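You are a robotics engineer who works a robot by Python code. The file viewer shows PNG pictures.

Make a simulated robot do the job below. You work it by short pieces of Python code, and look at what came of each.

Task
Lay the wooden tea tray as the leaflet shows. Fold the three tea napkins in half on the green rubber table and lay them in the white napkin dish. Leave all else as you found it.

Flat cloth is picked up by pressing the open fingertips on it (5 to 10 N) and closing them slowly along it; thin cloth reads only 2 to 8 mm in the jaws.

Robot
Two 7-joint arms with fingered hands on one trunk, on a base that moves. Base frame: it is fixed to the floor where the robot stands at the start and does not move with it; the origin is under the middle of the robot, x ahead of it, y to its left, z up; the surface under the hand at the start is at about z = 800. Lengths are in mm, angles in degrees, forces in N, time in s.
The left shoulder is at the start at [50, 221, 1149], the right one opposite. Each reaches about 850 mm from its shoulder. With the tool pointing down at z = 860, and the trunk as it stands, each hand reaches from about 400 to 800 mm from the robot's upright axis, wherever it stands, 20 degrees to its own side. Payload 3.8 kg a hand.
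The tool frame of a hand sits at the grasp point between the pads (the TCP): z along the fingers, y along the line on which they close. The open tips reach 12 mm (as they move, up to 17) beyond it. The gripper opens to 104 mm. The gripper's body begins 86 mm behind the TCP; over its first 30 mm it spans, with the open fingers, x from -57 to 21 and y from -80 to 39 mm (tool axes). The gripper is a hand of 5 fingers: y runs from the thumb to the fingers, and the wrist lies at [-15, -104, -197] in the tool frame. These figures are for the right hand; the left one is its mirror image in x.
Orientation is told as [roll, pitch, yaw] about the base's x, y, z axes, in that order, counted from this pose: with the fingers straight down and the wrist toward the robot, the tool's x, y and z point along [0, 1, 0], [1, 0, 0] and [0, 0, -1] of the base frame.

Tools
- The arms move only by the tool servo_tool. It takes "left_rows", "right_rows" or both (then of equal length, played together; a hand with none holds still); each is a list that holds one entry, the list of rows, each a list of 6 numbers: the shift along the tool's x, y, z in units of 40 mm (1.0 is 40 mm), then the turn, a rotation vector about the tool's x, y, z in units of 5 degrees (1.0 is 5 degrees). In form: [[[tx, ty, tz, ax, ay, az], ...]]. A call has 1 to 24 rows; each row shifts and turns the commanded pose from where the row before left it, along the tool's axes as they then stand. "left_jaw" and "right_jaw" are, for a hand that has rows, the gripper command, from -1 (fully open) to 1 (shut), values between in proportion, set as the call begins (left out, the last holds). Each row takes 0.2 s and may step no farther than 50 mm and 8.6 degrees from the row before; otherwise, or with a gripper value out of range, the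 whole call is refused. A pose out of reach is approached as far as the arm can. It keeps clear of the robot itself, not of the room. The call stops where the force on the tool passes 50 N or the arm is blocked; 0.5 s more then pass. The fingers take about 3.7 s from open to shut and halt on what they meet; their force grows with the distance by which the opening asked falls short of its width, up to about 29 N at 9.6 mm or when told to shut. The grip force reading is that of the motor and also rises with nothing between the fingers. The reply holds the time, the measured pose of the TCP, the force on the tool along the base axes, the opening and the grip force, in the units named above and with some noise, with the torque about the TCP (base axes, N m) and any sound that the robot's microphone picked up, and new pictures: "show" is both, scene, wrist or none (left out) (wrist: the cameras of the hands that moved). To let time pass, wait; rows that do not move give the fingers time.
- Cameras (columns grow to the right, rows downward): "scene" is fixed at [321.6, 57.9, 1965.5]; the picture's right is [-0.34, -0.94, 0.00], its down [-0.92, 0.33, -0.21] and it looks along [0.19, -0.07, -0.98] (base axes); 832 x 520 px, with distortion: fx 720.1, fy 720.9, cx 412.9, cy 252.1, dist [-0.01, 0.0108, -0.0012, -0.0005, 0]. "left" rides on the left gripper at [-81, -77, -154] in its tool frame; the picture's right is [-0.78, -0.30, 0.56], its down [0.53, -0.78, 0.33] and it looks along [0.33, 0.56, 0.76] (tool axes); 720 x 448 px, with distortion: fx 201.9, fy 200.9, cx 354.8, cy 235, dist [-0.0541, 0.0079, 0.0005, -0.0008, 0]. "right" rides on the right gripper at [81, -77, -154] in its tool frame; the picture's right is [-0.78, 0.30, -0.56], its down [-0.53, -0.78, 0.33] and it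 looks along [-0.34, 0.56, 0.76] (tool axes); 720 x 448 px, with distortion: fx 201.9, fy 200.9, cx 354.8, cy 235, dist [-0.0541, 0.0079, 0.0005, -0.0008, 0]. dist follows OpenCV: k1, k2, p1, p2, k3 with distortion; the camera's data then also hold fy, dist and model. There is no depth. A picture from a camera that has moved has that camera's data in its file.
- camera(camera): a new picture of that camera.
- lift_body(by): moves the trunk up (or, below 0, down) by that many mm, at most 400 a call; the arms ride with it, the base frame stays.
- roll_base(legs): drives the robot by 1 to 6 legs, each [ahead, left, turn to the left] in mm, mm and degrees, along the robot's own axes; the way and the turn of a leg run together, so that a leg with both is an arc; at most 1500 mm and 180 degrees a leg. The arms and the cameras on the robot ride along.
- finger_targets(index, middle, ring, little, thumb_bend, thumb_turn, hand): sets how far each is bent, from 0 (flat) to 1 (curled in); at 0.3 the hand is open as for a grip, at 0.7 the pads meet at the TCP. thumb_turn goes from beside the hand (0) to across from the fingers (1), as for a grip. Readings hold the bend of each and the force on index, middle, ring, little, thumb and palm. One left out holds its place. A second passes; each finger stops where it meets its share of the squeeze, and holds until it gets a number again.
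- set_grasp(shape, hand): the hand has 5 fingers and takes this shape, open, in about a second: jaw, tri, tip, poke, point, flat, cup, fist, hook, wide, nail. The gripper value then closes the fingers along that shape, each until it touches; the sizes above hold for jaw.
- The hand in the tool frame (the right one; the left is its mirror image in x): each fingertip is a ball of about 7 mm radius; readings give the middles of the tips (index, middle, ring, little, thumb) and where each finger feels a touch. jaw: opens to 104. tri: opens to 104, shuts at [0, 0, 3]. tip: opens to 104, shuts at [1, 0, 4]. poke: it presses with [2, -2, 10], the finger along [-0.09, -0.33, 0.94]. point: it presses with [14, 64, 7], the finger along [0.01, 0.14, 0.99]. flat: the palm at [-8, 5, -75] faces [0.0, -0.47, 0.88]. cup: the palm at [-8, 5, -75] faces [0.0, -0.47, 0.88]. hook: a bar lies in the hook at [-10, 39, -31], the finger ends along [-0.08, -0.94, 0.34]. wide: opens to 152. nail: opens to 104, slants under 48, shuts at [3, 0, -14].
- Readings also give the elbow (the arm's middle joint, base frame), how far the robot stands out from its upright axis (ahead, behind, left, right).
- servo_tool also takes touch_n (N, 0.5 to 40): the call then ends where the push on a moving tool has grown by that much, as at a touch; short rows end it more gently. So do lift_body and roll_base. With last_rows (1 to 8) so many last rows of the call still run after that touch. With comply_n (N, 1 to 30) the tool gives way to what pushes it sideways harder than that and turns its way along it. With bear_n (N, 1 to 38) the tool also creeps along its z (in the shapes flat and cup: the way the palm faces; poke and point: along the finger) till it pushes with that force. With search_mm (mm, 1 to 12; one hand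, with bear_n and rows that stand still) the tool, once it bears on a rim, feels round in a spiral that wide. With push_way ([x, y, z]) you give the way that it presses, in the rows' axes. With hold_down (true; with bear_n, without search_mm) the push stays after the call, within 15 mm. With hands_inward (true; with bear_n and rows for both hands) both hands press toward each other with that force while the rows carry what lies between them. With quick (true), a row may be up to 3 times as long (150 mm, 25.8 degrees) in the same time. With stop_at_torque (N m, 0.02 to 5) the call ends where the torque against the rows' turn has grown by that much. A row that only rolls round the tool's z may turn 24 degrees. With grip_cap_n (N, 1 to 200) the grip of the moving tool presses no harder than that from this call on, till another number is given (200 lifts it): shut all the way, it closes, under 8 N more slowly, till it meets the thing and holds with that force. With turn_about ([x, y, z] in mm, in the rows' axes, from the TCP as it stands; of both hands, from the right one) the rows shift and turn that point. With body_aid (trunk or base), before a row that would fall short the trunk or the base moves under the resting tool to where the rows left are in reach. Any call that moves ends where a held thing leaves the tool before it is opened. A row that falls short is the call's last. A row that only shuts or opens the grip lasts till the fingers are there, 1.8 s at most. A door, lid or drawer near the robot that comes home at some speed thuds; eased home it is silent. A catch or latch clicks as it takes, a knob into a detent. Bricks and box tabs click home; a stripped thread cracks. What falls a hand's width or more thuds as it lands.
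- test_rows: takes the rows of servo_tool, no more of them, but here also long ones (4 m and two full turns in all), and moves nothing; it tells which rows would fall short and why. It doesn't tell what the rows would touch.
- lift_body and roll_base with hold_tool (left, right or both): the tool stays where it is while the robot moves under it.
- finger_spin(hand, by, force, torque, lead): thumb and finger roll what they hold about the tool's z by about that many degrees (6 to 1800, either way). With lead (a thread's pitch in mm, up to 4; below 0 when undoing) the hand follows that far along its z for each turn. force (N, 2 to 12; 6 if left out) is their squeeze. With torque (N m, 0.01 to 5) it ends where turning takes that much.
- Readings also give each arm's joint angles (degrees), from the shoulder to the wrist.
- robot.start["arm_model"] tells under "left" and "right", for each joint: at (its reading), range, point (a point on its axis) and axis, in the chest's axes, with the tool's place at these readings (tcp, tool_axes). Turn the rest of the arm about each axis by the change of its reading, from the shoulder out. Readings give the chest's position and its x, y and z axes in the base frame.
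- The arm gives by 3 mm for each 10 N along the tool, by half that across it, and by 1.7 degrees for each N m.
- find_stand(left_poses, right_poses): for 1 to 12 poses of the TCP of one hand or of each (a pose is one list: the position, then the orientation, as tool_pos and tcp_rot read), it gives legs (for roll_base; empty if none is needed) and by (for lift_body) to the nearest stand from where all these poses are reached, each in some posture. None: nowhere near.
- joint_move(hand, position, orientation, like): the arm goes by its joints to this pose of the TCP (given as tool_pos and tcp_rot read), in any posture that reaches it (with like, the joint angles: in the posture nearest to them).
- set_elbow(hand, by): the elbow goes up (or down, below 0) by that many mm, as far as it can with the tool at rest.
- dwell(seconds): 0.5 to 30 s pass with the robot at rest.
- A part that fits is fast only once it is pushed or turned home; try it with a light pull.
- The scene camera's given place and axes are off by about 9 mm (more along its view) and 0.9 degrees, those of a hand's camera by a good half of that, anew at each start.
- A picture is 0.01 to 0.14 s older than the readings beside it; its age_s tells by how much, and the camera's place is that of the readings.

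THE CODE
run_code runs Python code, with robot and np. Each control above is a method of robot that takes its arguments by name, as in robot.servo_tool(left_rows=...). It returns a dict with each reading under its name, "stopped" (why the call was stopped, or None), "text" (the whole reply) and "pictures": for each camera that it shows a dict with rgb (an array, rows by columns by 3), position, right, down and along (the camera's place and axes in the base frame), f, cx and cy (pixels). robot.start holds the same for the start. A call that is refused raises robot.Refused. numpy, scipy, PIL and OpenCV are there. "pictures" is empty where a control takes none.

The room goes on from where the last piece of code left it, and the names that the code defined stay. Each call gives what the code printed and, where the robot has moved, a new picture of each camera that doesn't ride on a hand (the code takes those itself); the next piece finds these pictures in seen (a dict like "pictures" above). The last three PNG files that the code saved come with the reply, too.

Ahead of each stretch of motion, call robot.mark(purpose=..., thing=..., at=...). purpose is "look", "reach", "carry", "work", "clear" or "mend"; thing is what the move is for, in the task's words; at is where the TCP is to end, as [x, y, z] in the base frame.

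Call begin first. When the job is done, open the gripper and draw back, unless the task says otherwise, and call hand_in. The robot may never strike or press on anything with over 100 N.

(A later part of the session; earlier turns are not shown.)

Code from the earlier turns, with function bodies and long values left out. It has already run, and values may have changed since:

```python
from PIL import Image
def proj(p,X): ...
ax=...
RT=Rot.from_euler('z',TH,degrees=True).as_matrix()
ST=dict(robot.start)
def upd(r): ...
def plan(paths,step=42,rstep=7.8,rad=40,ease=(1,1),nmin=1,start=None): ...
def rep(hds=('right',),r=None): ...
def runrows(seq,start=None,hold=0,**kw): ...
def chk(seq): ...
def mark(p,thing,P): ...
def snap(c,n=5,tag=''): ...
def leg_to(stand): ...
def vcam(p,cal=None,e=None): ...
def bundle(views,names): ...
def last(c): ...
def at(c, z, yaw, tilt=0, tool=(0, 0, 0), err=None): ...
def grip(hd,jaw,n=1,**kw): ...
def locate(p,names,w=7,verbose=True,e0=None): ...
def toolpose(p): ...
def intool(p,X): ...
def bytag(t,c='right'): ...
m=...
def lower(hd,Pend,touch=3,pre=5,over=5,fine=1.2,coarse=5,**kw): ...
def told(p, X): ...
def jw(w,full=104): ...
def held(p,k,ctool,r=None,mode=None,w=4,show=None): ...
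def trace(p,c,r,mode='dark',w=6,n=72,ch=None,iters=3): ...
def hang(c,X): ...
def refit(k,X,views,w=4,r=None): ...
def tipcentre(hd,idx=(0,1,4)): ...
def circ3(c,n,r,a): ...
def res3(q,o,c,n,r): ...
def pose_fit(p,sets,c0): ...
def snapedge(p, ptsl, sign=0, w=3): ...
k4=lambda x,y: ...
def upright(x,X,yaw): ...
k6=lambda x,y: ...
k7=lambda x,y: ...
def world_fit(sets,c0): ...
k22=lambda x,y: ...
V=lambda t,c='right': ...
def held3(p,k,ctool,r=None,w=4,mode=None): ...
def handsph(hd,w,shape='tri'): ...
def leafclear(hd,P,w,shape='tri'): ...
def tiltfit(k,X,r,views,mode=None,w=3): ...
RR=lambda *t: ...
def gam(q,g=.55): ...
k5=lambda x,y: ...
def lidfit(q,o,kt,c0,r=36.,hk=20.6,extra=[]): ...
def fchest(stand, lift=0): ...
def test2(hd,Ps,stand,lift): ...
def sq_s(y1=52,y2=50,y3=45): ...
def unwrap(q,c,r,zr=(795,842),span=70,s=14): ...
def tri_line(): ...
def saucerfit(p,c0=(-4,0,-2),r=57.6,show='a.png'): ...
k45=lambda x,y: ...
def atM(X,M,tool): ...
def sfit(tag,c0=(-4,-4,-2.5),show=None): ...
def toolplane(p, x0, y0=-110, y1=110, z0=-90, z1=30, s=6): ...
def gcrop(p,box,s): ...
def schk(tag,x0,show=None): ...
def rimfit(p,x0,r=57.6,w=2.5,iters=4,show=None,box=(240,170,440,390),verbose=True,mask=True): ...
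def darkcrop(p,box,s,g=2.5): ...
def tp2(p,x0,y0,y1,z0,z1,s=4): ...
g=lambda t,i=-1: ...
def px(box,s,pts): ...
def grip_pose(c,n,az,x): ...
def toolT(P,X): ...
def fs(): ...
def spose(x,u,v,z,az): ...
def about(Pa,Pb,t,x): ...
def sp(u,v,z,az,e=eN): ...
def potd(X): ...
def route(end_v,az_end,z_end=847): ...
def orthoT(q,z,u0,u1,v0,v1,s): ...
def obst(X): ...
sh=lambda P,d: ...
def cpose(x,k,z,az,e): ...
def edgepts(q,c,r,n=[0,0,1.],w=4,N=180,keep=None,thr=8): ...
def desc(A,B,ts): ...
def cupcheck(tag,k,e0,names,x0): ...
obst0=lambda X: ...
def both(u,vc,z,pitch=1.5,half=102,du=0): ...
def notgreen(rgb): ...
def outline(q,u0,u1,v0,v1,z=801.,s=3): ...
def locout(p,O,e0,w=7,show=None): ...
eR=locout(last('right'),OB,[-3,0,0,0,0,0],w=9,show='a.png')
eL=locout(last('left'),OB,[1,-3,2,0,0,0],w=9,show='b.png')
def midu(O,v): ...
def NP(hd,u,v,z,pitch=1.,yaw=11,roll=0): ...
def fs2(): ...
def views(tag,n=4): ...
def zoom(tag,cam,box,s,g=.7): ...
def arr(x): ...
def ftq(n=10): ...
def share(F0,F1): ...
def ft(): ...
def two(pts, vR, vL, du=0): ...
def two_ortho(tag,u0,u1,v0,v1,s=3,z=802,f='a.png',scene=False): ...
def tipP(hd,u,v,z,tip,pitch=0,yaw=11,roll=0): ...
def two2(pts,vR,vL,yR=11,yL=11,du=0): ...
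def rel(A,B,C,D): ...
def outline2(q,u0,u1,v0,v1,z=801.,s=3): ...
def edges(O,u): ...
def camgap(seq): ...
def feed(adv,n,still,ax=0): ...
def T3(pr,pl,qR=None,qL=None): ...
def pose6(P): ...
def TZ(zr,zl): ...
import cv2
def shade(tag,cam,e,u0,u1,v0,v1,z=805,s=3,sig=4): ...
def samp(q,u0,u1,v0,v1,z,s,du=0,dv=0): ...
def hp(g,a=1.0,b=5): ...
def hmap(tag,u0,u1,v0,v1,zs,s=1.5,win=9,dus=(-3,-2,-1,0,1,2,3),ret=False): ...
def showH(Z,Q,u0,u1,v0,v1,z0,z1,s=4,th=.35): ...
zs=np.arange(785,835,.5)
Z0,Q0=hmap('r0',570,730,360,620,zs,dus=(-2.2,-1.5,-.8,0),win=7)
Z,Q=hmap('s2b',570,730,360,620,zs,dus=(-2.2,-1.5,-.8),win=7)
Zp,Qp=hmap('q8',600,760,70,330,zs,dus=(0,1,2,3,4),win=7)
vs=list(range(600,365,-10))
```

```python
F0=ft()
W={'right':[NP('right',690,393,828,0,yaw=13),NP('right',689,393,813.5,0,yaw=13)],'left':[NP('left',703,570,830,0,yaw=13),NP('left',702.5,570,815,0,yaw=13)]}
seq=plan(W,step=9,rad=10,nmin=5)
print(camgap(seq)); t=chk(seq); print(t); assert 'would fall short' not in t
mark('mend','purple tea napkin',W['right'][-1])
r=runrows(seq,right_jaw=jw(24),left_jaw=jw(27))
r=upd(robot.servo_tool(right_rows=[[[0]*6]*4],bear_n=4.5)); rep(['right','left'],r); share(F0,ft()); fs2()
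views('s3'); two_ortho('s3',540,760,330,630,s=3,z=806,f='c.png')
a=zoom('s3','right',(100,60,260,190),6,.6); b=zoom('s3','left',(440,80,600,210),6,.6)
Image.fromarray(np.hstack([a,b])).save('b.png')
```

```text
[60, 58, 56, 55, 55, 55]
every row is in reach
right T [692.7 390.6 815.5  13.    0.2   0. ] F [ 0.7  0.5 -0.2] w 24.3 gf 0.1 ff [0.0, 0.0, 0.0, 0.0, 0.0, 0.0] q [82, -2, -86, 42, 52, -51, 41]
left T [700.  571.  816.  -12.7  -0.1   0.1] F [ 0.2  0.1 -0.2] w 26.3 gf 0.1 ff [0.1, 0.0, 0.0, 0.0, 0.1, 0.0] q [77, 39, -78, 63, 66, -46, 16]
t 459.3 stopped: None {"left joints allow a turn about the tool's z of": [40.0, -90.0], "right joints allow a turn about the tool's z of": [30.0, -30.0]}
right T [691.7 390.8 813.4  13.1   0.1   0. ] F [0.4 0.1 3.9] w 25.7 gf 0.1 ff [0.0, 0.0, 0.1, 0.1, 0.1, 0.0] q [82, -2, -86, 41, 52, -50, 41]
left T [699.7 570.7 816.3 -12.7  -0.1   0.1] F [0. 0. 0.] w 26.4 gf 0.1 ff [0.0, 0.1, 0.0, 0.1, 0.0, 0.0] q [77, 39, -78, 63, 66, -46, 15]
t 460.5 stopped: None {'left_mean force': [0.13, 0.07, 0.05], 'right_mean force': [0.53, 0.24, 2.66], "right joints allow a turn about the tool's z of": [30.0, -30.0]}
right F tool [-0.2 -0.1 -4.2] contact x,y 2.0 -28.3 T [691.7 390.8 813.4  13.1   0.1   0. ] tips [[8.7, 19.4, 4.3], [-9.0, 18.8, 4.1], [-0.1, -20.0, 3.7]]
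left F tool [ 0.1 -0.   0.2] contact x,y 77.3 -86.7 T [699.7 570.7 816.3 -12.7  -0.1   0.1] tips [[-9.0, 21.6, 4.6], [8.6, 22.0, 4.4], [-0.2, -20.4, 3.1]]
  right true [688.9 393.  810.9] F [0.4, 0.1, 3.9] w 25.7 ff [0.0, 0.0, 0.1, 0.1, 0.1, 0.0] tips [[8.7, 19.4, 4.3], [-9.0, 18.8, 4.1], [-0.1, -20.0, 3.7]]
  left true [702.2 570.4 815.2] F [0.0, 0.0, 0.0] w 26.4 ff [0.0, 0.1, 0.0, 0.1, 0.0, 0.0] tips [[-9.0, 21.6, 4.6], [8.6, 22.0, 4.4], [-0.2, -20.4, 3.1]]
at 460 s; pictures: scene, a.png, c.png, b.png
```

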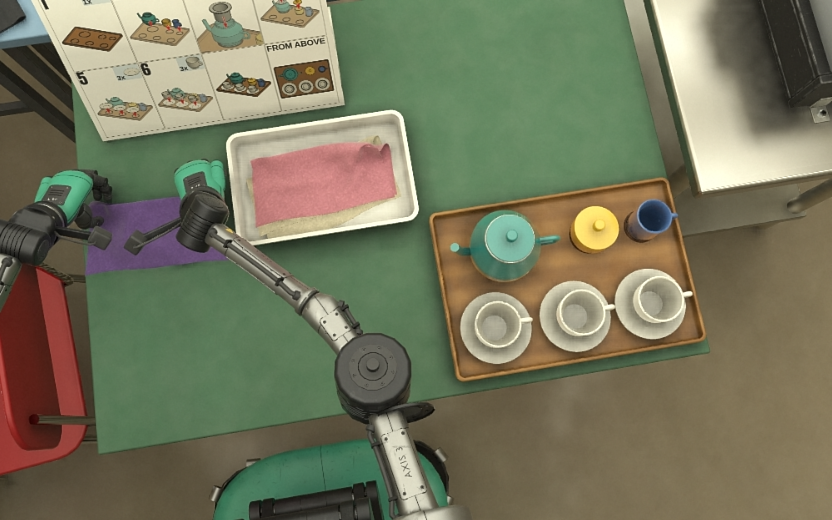

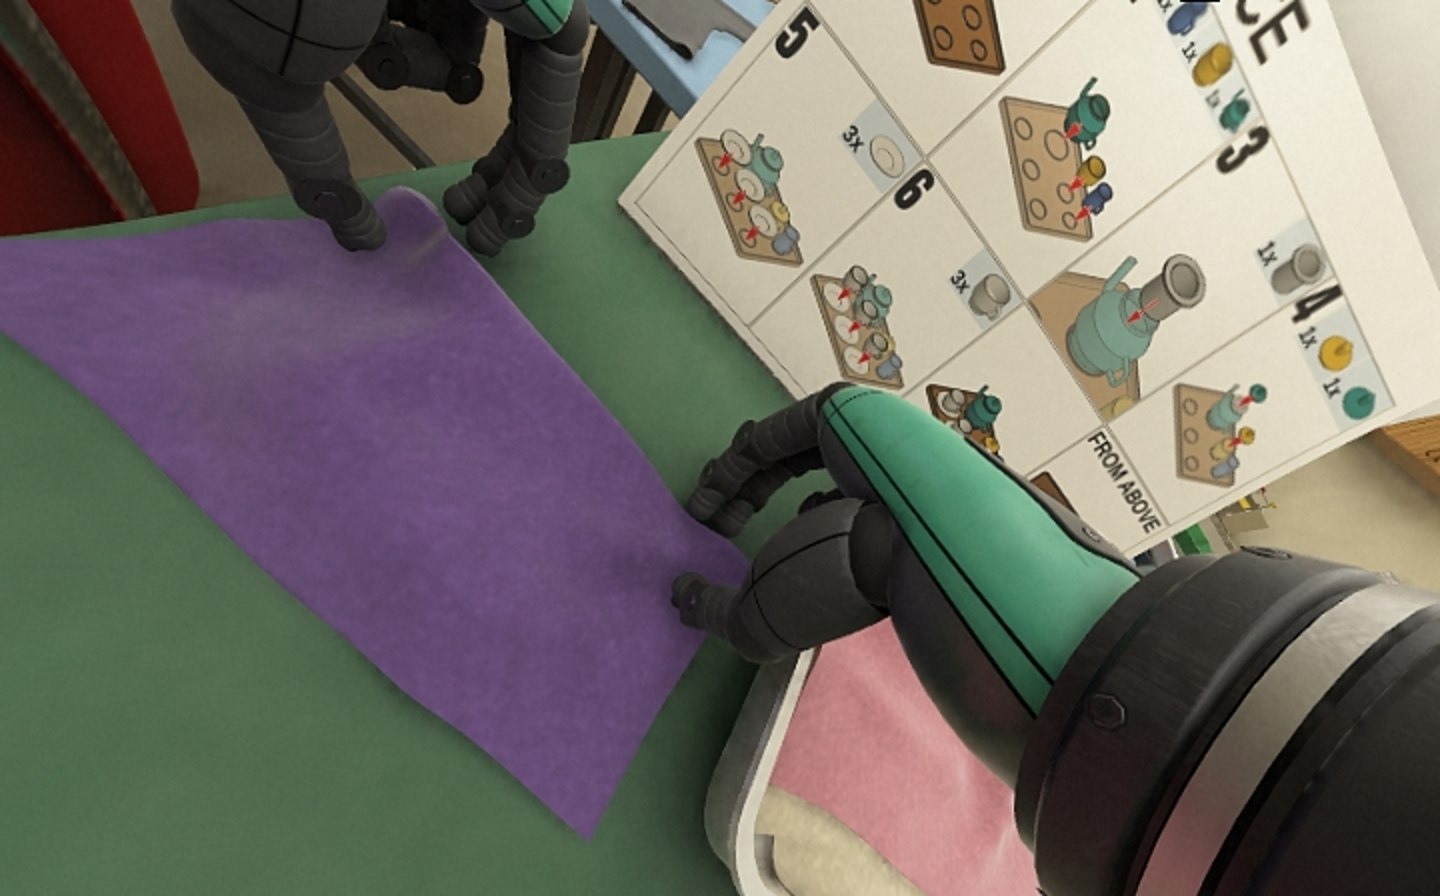

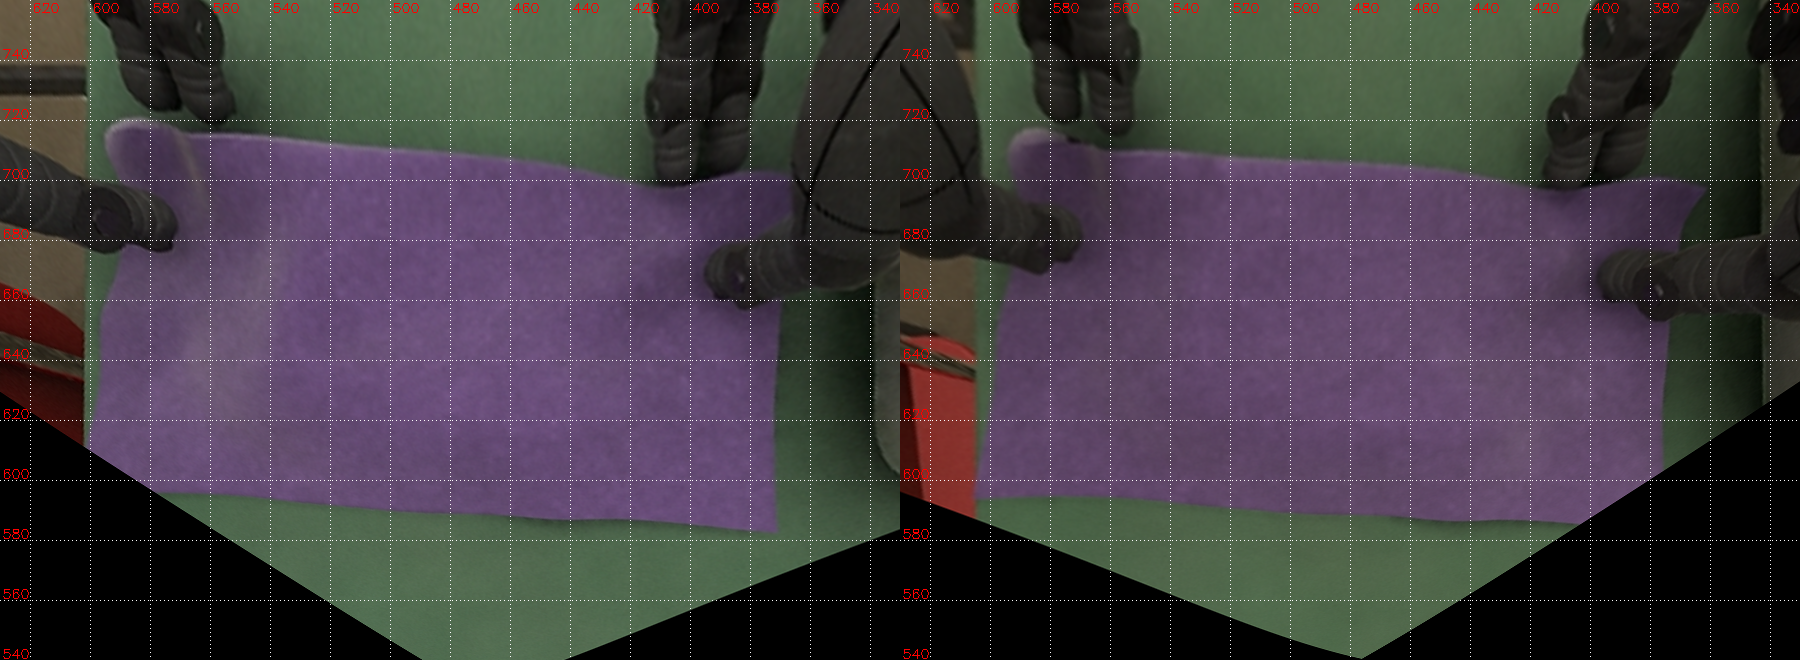

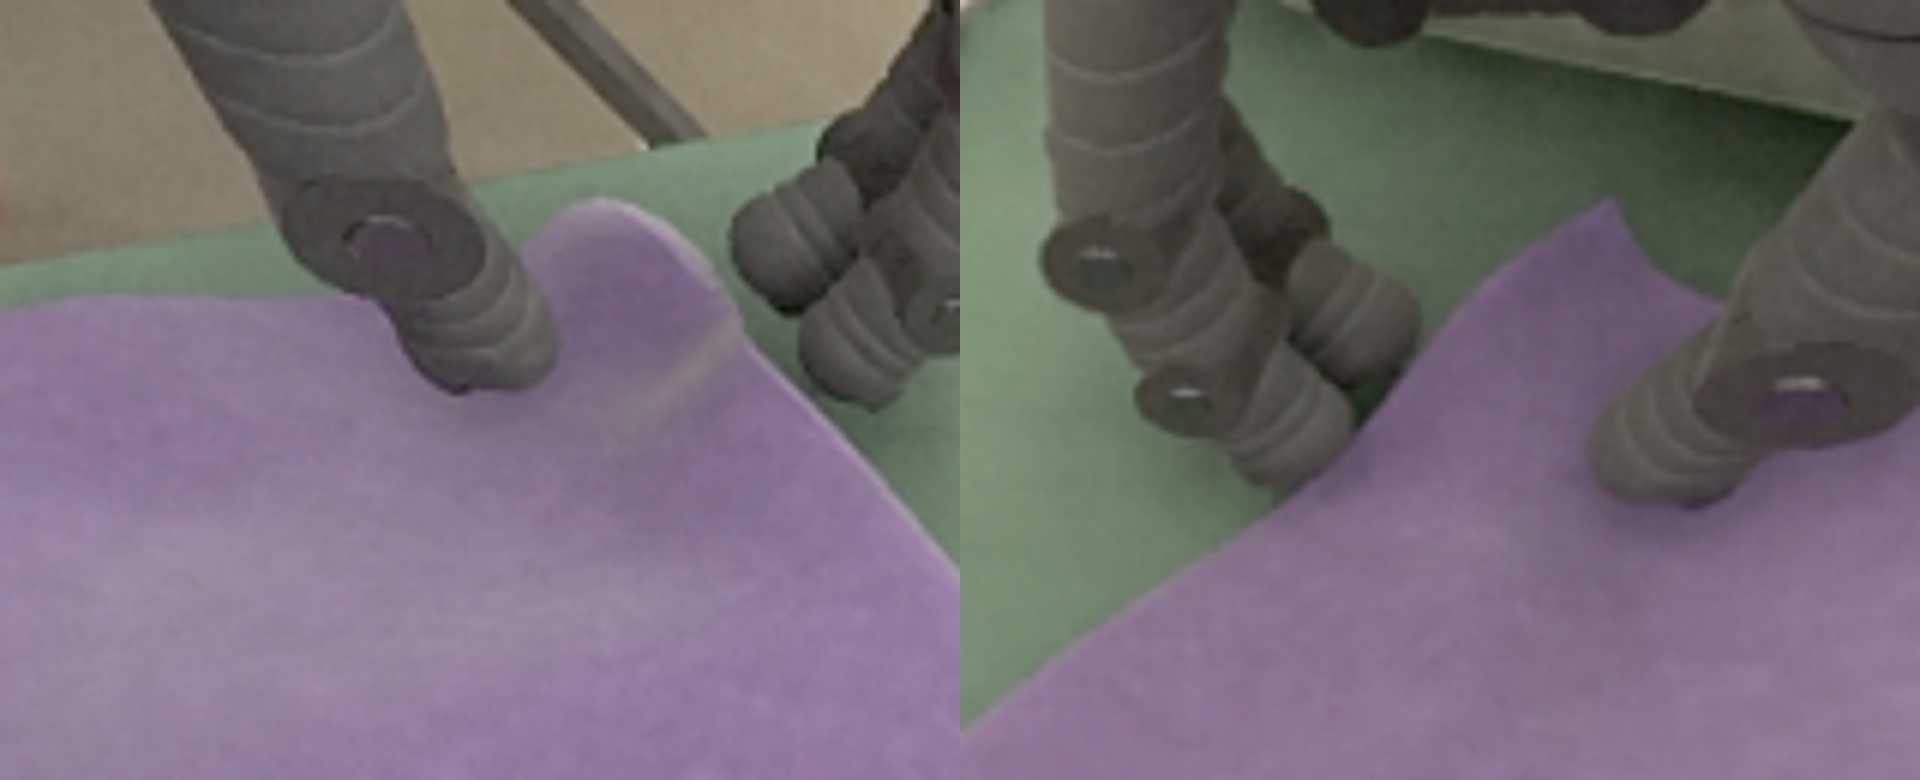

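```python
mark('mend','purple tea napkin',NP('right',697,395,811,0,yaw=13))
r=upd(robot.servo_tool(right_rows=feed(9,4,3,0.15),right_jaw=1,bear_n=4.5,grip_cap_n=12)); rep(['right'],r)
r=upd(robot.servo_tool(left_rows=[[[0,.03,.02,0,0,0],[0,.03,.02,0,0,0]]+[[0]*6]*4],left_jaw=1,grip_cap_n=12)); rep(['left'],r); fs2()
views('s4'); two_ortho('s4',540,760,330,630,s=3,z=806,f='c.png')
a=zoom('s4','right',(110,60,270,190),6,.6); b=zoom('s4','left',(440,80,600,210),6,.6)
Image.fromarray(np.hstack([a,b])).save('b.png')
```

```text
right T [699.8 393.6 813.6  13.2  -0.6   0.4] F [-1.9  0.3  4. ] w 0.0 gf 12.5 ff [0.1, 0.0, 0.1, 0.1, 0.1, 0.1] q [82, -6, -84, 33, 54, -49, 35]
t 462.4 stopped: None {'left_mean force': [0.12, -0.01, 0.06], 'right_mean force': [-0.98, 0.73, 4.18], "right joints allow a turn about the tool's z of": [20.0, -20.0]}
left T [702.2 570.2 814.5 -12.7  -0.1   0.1] F [ 0.  -0.4  0.8] w 0.0 gf 11.8 ff [0.0, 0.0, 0.0, 0.0, 0.0, 0.0] q [77, 38, -77, 62, 67, -46, 15]
t 465.1 stopped: None {'left_mean force': [0.01, -0.13, 0.48], 'right_mean force': [-0.93, 0.88, 3.33], "left joints allow a turn about the tool's z of": [40.0, -80.0]}
  right true [697.2 396.  811.2] F [-0.8, 1.0, 3.3] w 0.0 ff [0.0, 0.0, 0.0, 0.0, 0.1, 0.0] tips [[9.2, 1.3, 4.7], [-8.3, 2.2, 3.8], [-0.3, -11.2, 2.5]]
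  left true [704.7 569.9 813.4] F [0.0, -0.4, 0.8] w 0.0 ff [0.0, 0.0, 0.0, 0.0, 0.0, 0.0] tips [[-9.2, 1.7, 4.3], [12.0, 1.0, 3.6], [1.1, -8.6, 3.6]]
at 465 s; pictures: scene, a.png, c.png, b.png
```

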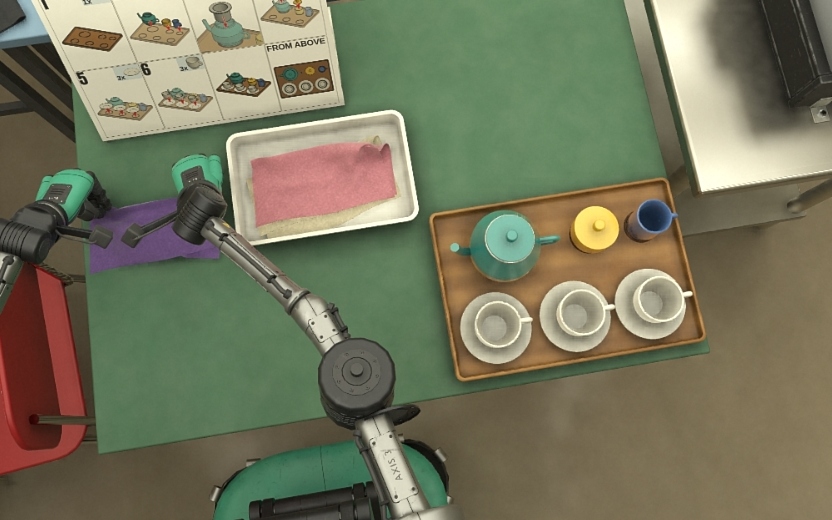

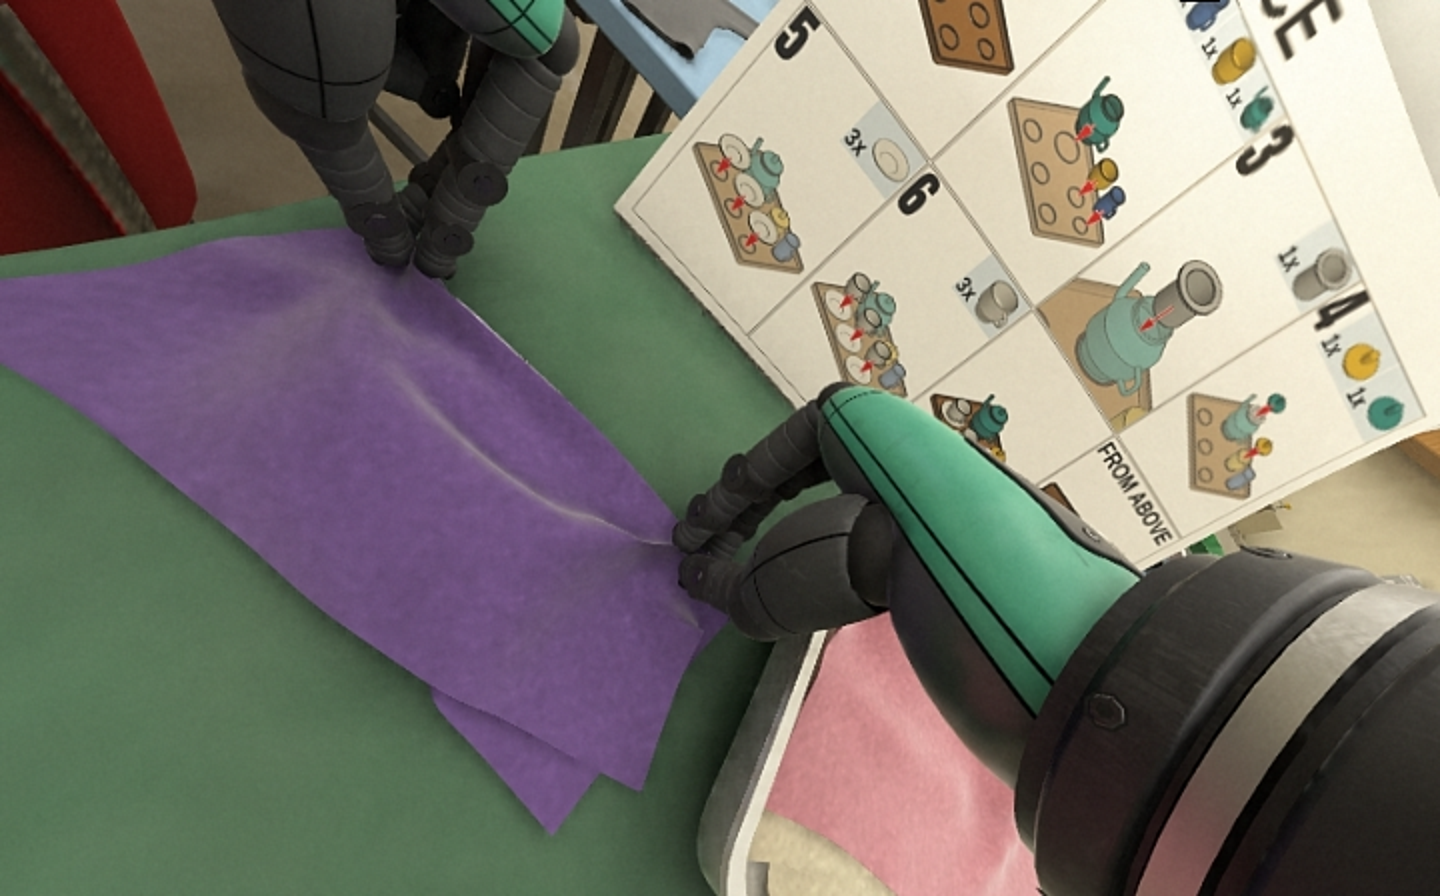

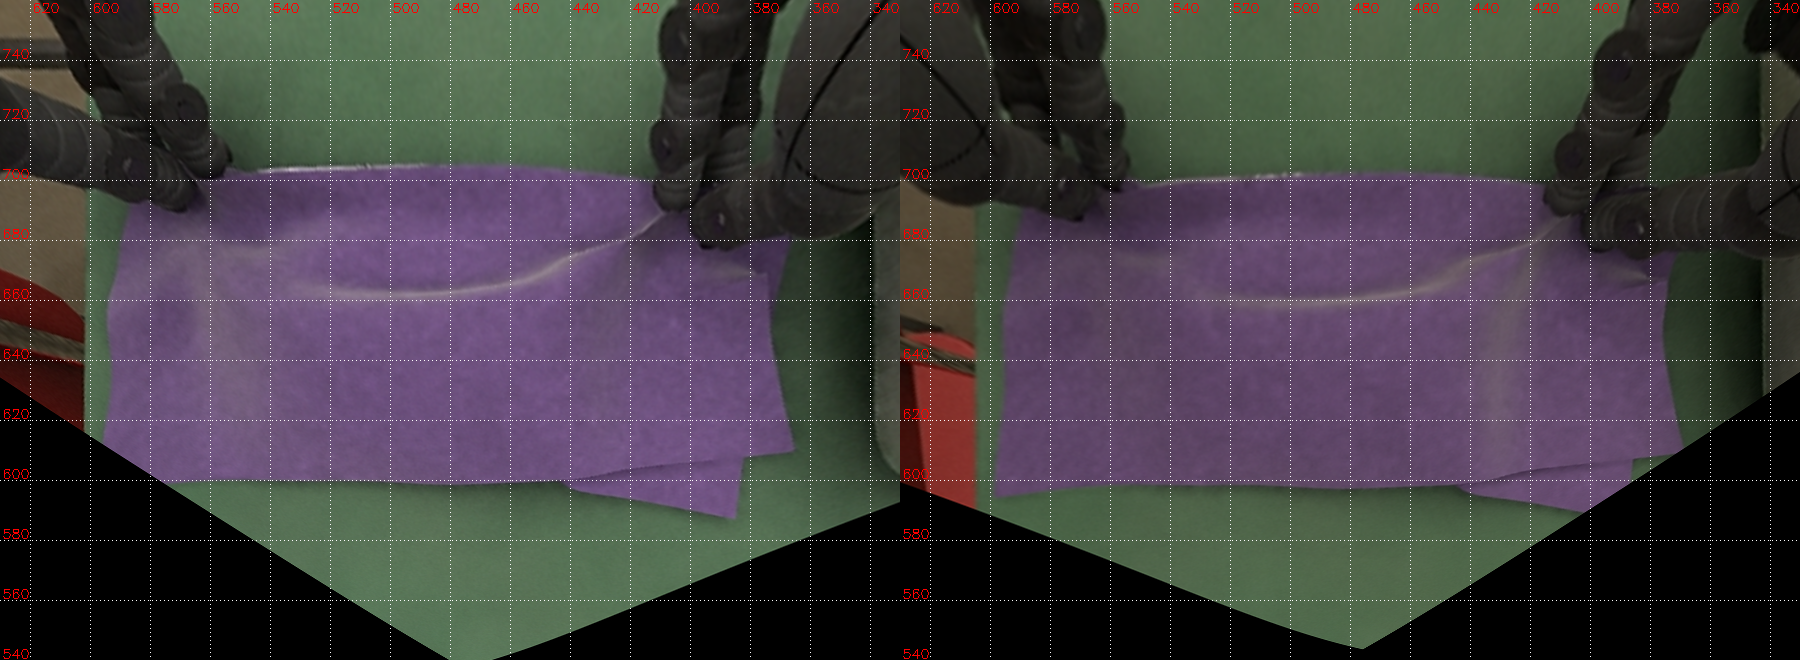

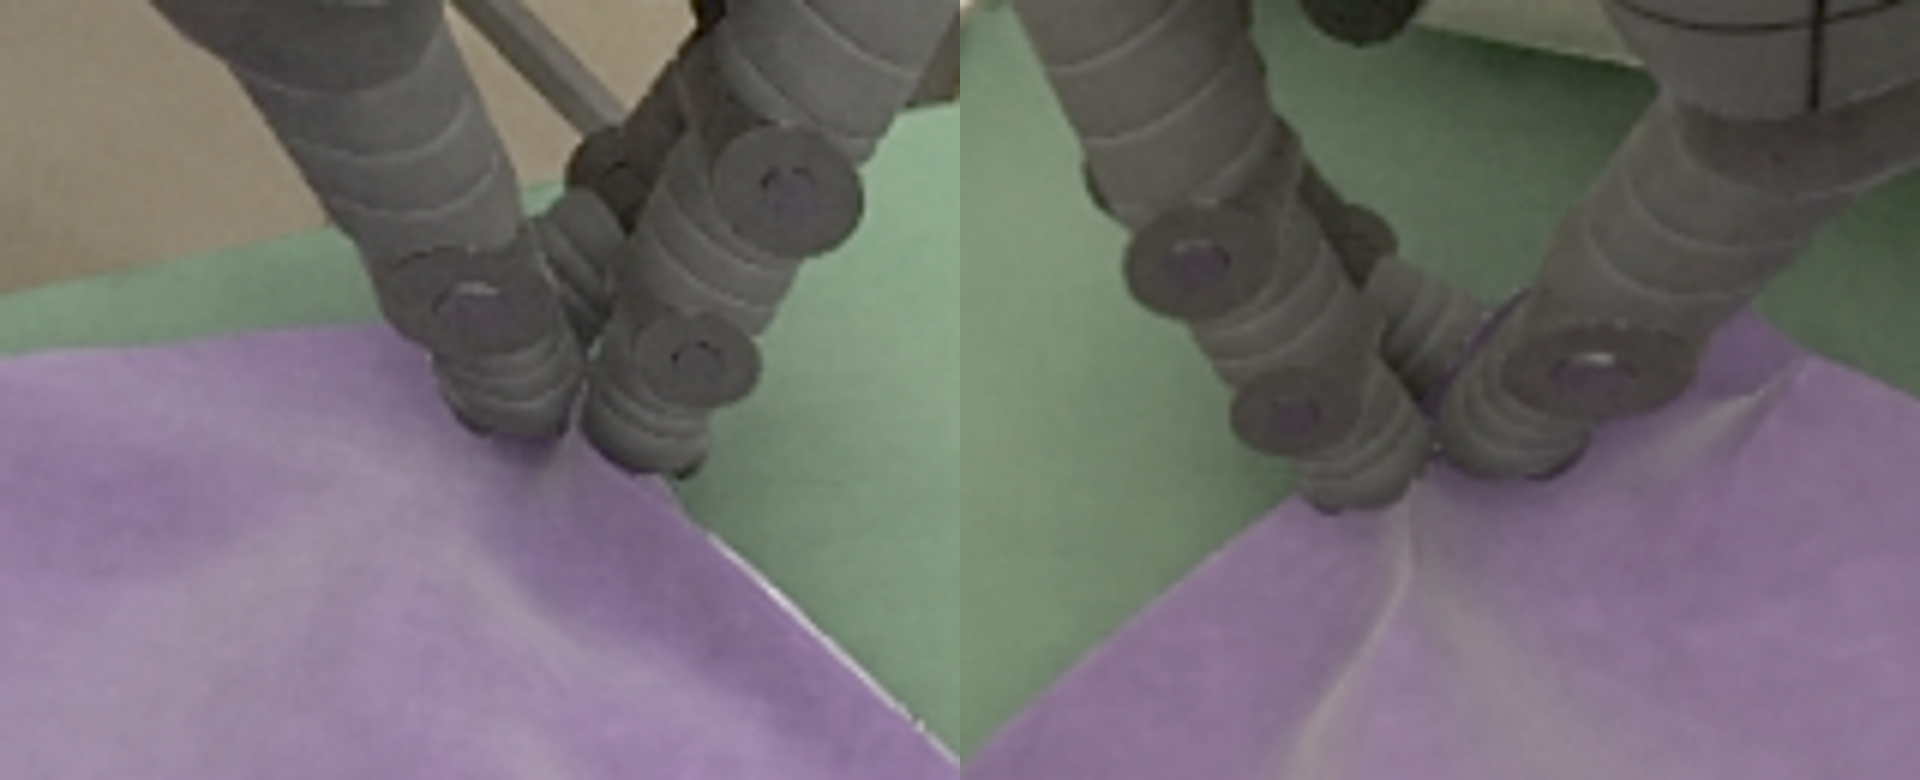

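```python
W={'right':[NP('right',693,395,828,0,yaw=13),NP('right',680,394,862,0,yaw=13)],'left':[NP('left',700,570,829,0,yaw=13),NP('left',686,570,862,0,yaw=13)]}
seq=plan(W,step=11,rad=15)
print(camgap(seq)); t=chk(seq); print(t); assert 'would fall short' not in t
mark('mend','purple tea napkin',NP('right',640,394,950,0,yaw=13))
r=runrows(seq); fs2()
views('s5')
```

```text
[52, 52, 52, 53, 53, 53, 53]
every row is in reach
right T [683.9 391.2 863.1  13.1  -0.2  -0.2] F [ 1.   2.5 -0.1] w 0.0 gf 12.3 ff [0.0, 0.1, 0.0, 0.0, 0.0, 0.1] q [85, 2, -83, 51, 52, -58, 43]
left T [684.3 570.4 862.9 -13.1   0.4   0.1] F [-0.3 -1.9  0. ] w 0.0 gf 12.2 ff [0.0, 0.0, 0.1, 0.0, 0.1, 0.1] q [79, 44, -76, 73, 66, -51, 19]
t 466.9 stopped: None {"left joints allow a turn about the tool's z of": [50.0, -100.0], "right joints allow a turn about the tool's z of": [40.0, -40.0]}
  right true [681.1 393.4 860.6] F [1.0, 2.5, -0.1] w 0.0 ff [0.0, 0.1, 0.0, 0.0, 0.0, 0.1] tips [[8.9, 0.5, 3.2], [-8.3, 2.2, 3.8], [-0.2, -9.5, 3.5]]
  left true [686.8 570.1 861.8] F [-0.3, -1.9, 0.0] w 0.0 ff [0.0, 0.0, 0.1, 0.0, 0.1, 0.1] tips [[-9.2, 1.7, 4.3], [12.0, 1.0, 3.6], [0.7, -8.0, 3.5]]
at 467 s; pictures: scene, a.png, b.png
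```

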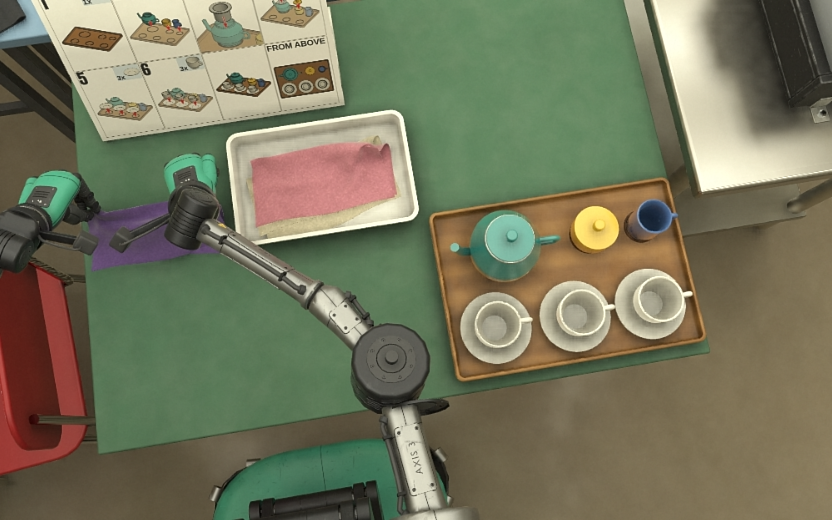

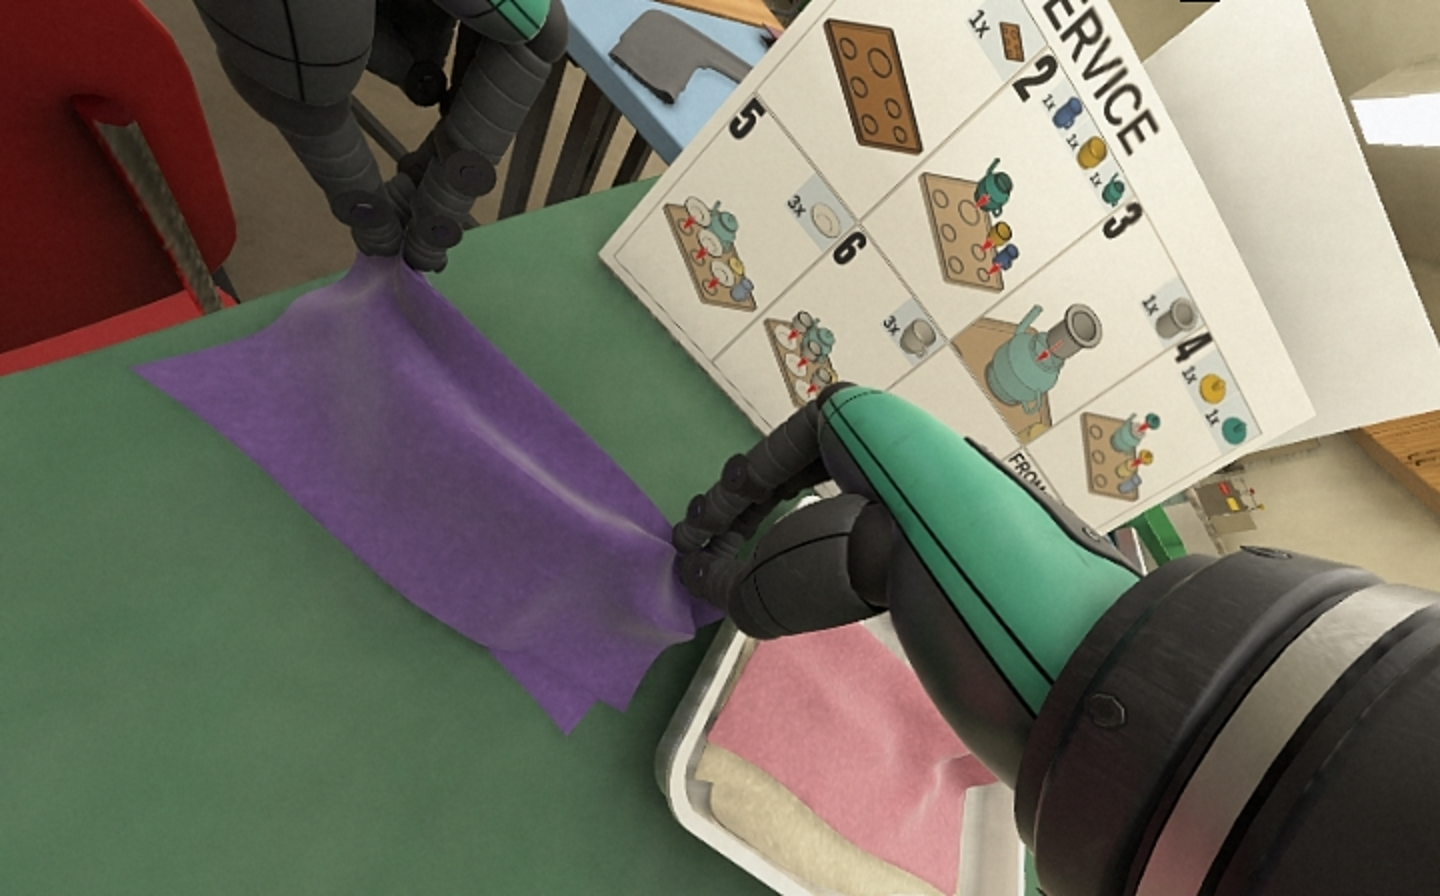

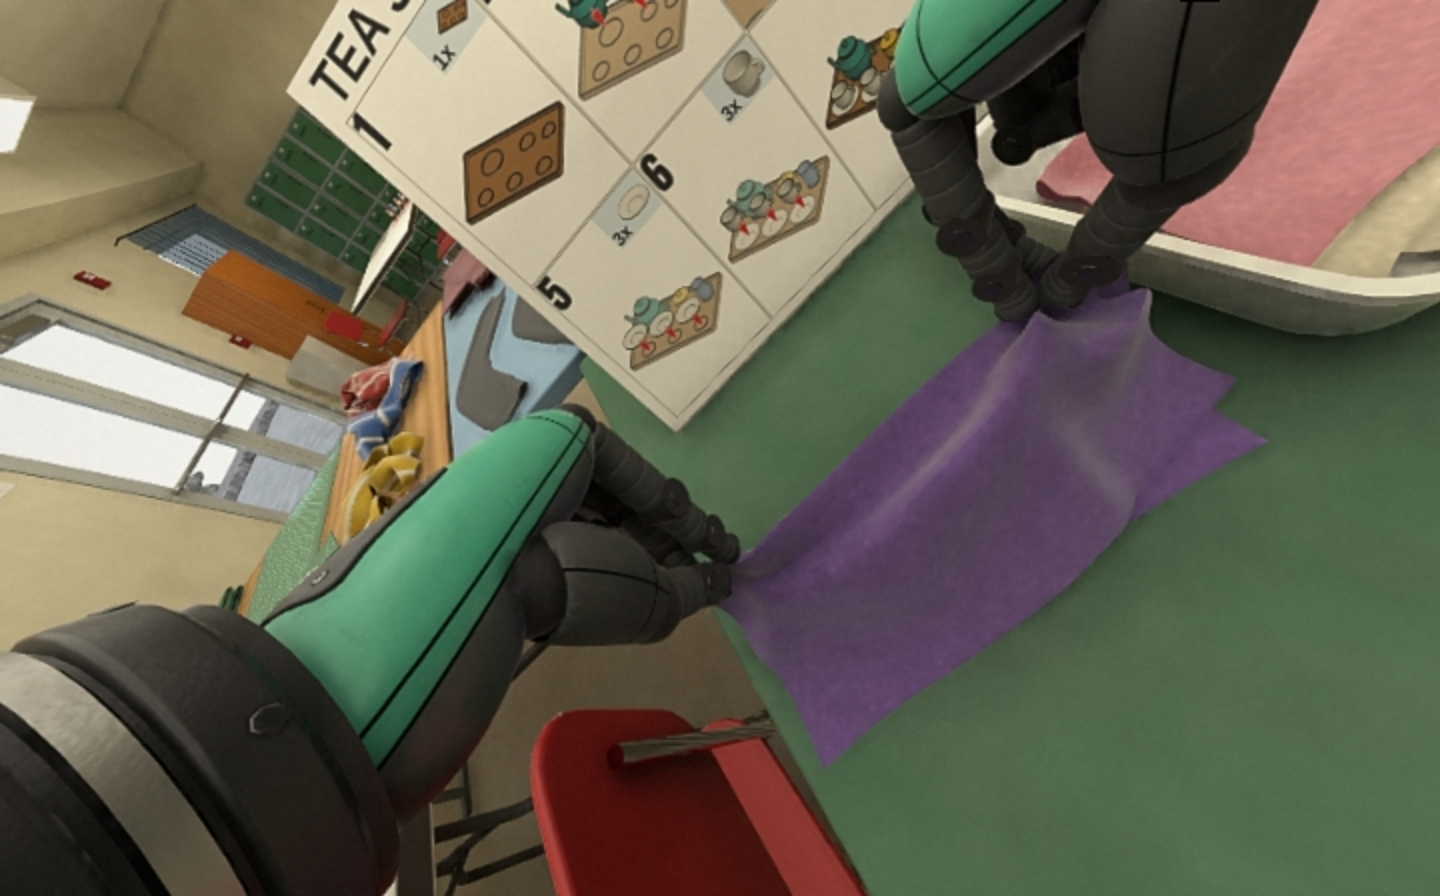

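```python
W={'right':[NP('right',670,395,885,0,yaw=13.5),NP('right',640,395,930,0,yaw=13.5),NP('right',620,395,955,0,yaw=13.5)],'left':[NP('left',674,568.5,885,0,yaw=13.5),NP('left',643,568.5,930,0,yaw=13.5),NP('left',623,568.5,955,0,yaw=13.5)]}
seq=plan(W,step=15,rad=20)
print(camgap(seq)); t=chk(seq); print(t); assert 'would fall short' not in t
r=runrows(seq); fs2()
views('s6')
a=zoom('s6','right',(110,90,410,350),3,.6); b=zoom('s6','left',(330,110,630,370),3,.6); c=zoom('s6','scene',(10,160,270,320),5,.6)
Image.fromarray(np.hstack([a,b])).save('a.png'); Image.fromarray(c).save('b.png')
```

```text
[53, 53, 52, 52, 52, 52, 52, 52, 52, 52]
every row is in reach
right T [622.5 393.4 957.3  13.1  -0.    0.3] F [ 1.   1.8 -0.2] w 0.0 gf 11.6 ff [0.0, 0.0, 0.1, 0.0, 0.1, 0.0] q [92, 12, -80, 77, 53, -73, 53]
left T [620.7 570.1 955.4 -13.5  -0.4  -0.2] F [-0.2 -1.3  0.1] w 0.0 gf 12.1 ff [0.1, 0.0, 0.1, 0.1, 0.0, 0.0] q [86, 56, -73, 94, 69, -63, 26]
t 469.7 stopped: None {"left joints allow a turn about the tool's z of": [90.0, -140.0], "right joints allow a turn about the tool's z of": [70.0, -80.0]}
  right true [619.7 395.6 954.8] F [1.0, 1.8, -0.2] w 0.0 ff [0.0, 0.0, 0.1, 0.0, 0.1, 0.0] tips [[8.9, 0.5, 3.2], [-8.3, 2.2, 3.8], [-0.2, -9.5, 3.5]]
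  left true [623.3 569.8 954.3] F [-0.2, -1.3, 0.1] w 0.0 ff [0.1, 0.0, 0.1, 0.1, 0.0, 0.0] tips [[-9.2, 1.7, 4.3], [12.0, 1.0, 3.6], [0.7, -8.0, 3.5]]
at 470 s; pictures: scene, a.png, b.png
```

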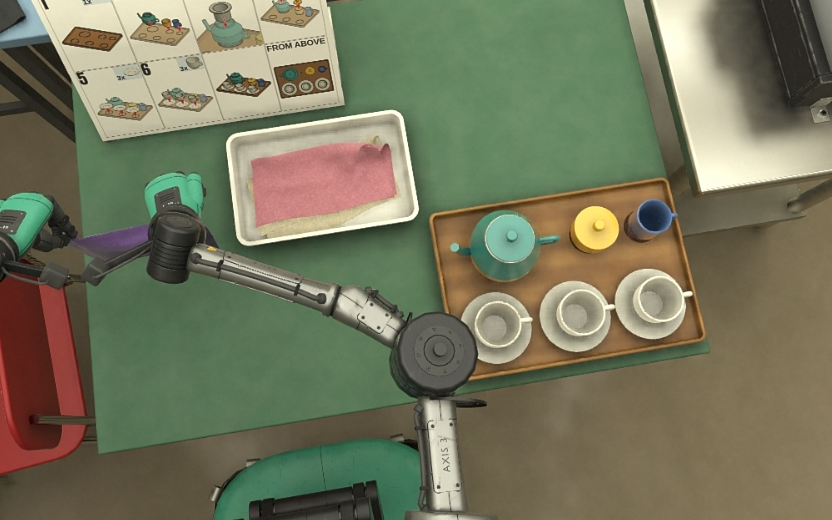

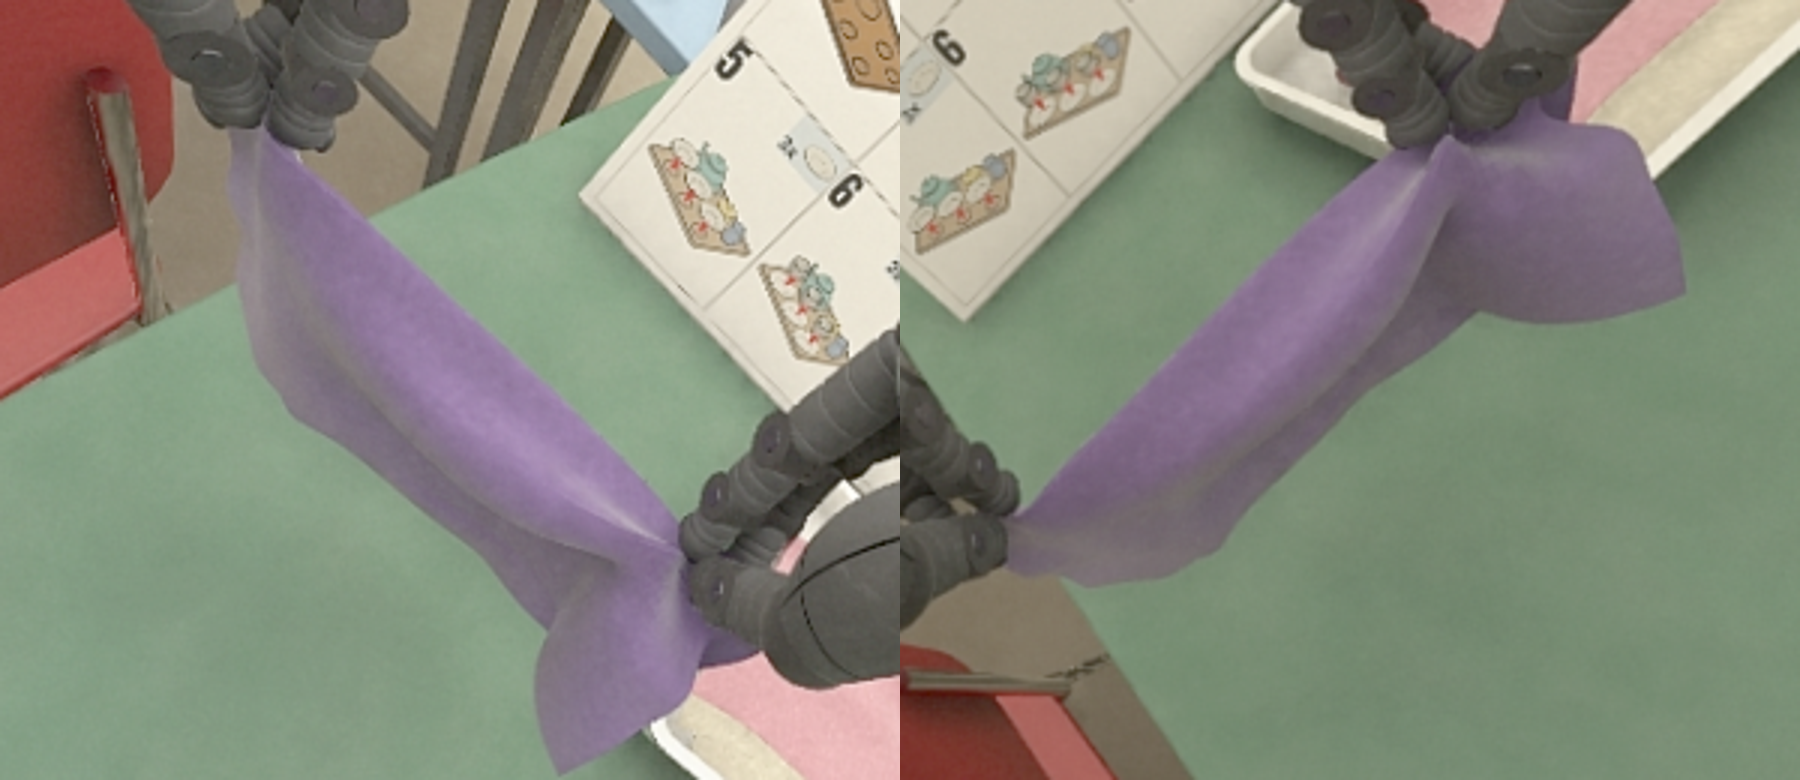

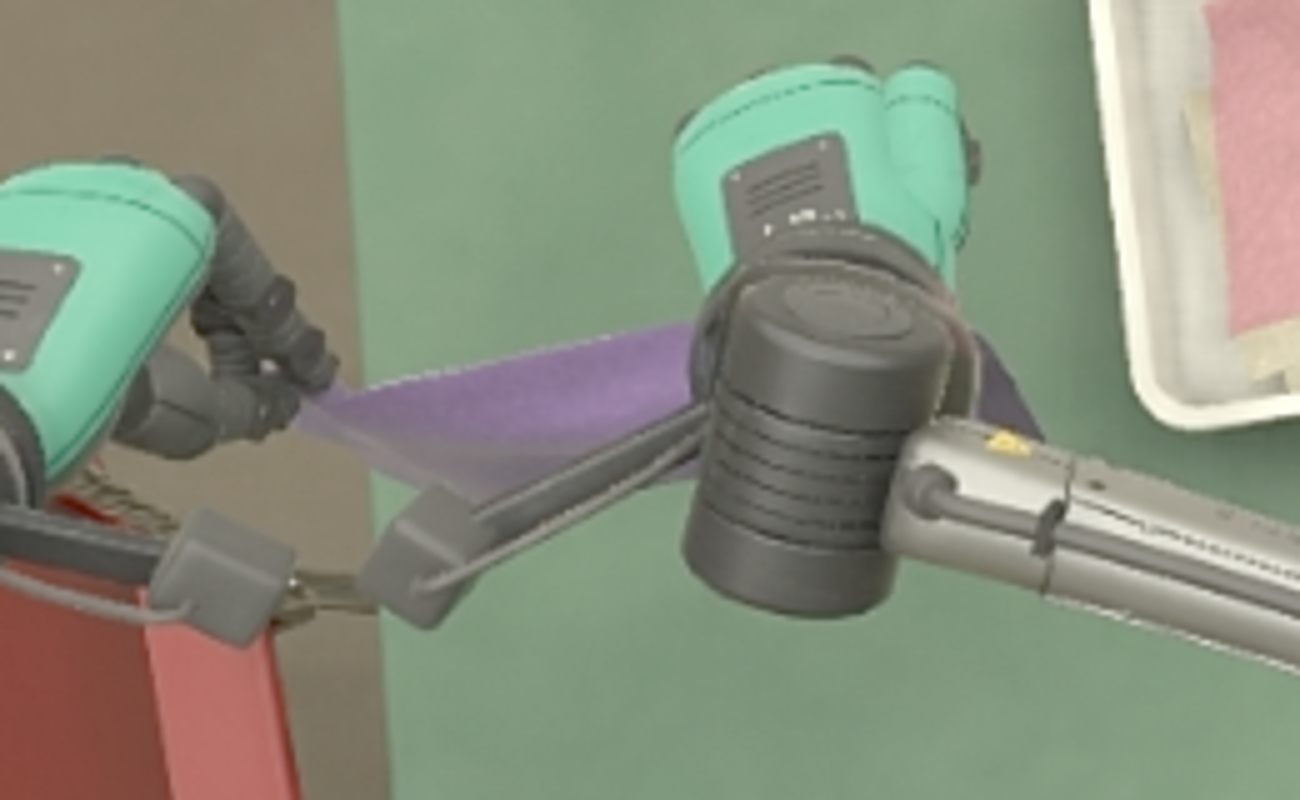

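```python
pts=[(540,375,955,-1),(420,215,953,-2),(372,125,948,-2),(372,110,936,-2),(392,110,914,-2),(442,110,880,-1),(495,110,845,0),(530,110,825,0),(547,110,821,0)]
W={'right':[NP('right',u,v,z,p,yaw=14) for u,v,z,p in pts],'left':[NP('left',u+3,v+172,z,p,yaw=14) for u,v,z,p in pts]}
seqA=plan({h:W[h][:3] for h in W},step=30,rad=60,ease=(2,1))
seqB=plan({h:W[h][3:] for h in W},step=15,rad=22,ease=(1,1),start={h:W[h][2] for h in W})
seq={h:seqA[h]+seqB[h] for h in W}
print(len(seqA['right']),len(seqB['right']),min(camgap(seq))); t=chk(seq); print(t); assert 'would fall short' not in t
mark('work','purple tea napkin',W['right'][-1])
r=runrows(seqA)
print('elbows',[np.round(RT.T@np.array(ST[h+'_elbow'])) for h in ('right','left')])
assert not r['stopped']
r=runrows(plan({h:W[h][3:] for h in W},step=15,rad=22)); fs2()
views('s7',8); two_ortho('s7',390,600,50,350,s=3,z=804,f='c.png')
```

```text
15 18 50
right hand would fall short: row 7, 8, 9, 10 (row 7: joint 4 at its end (1 is at the shoulder); short by 24.0 mm and 0.0 degrees; another posture of the arm reaches the last pose; with body_aid the robot looks for a place from which the rows are in reach)
Traceback (most recent call last):
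  File "code239", line 6, in <module>
    print(len(seqA['right']),len(seqB['right']),min(camgap(seq))); t=chk(seq); print(t); assert 'would fall short' not in t
                                                                                                ^^^^^^^^^^^^^^^^^^^^^^^^^^^
AssertionError
at 470 s; pictures: scene
```

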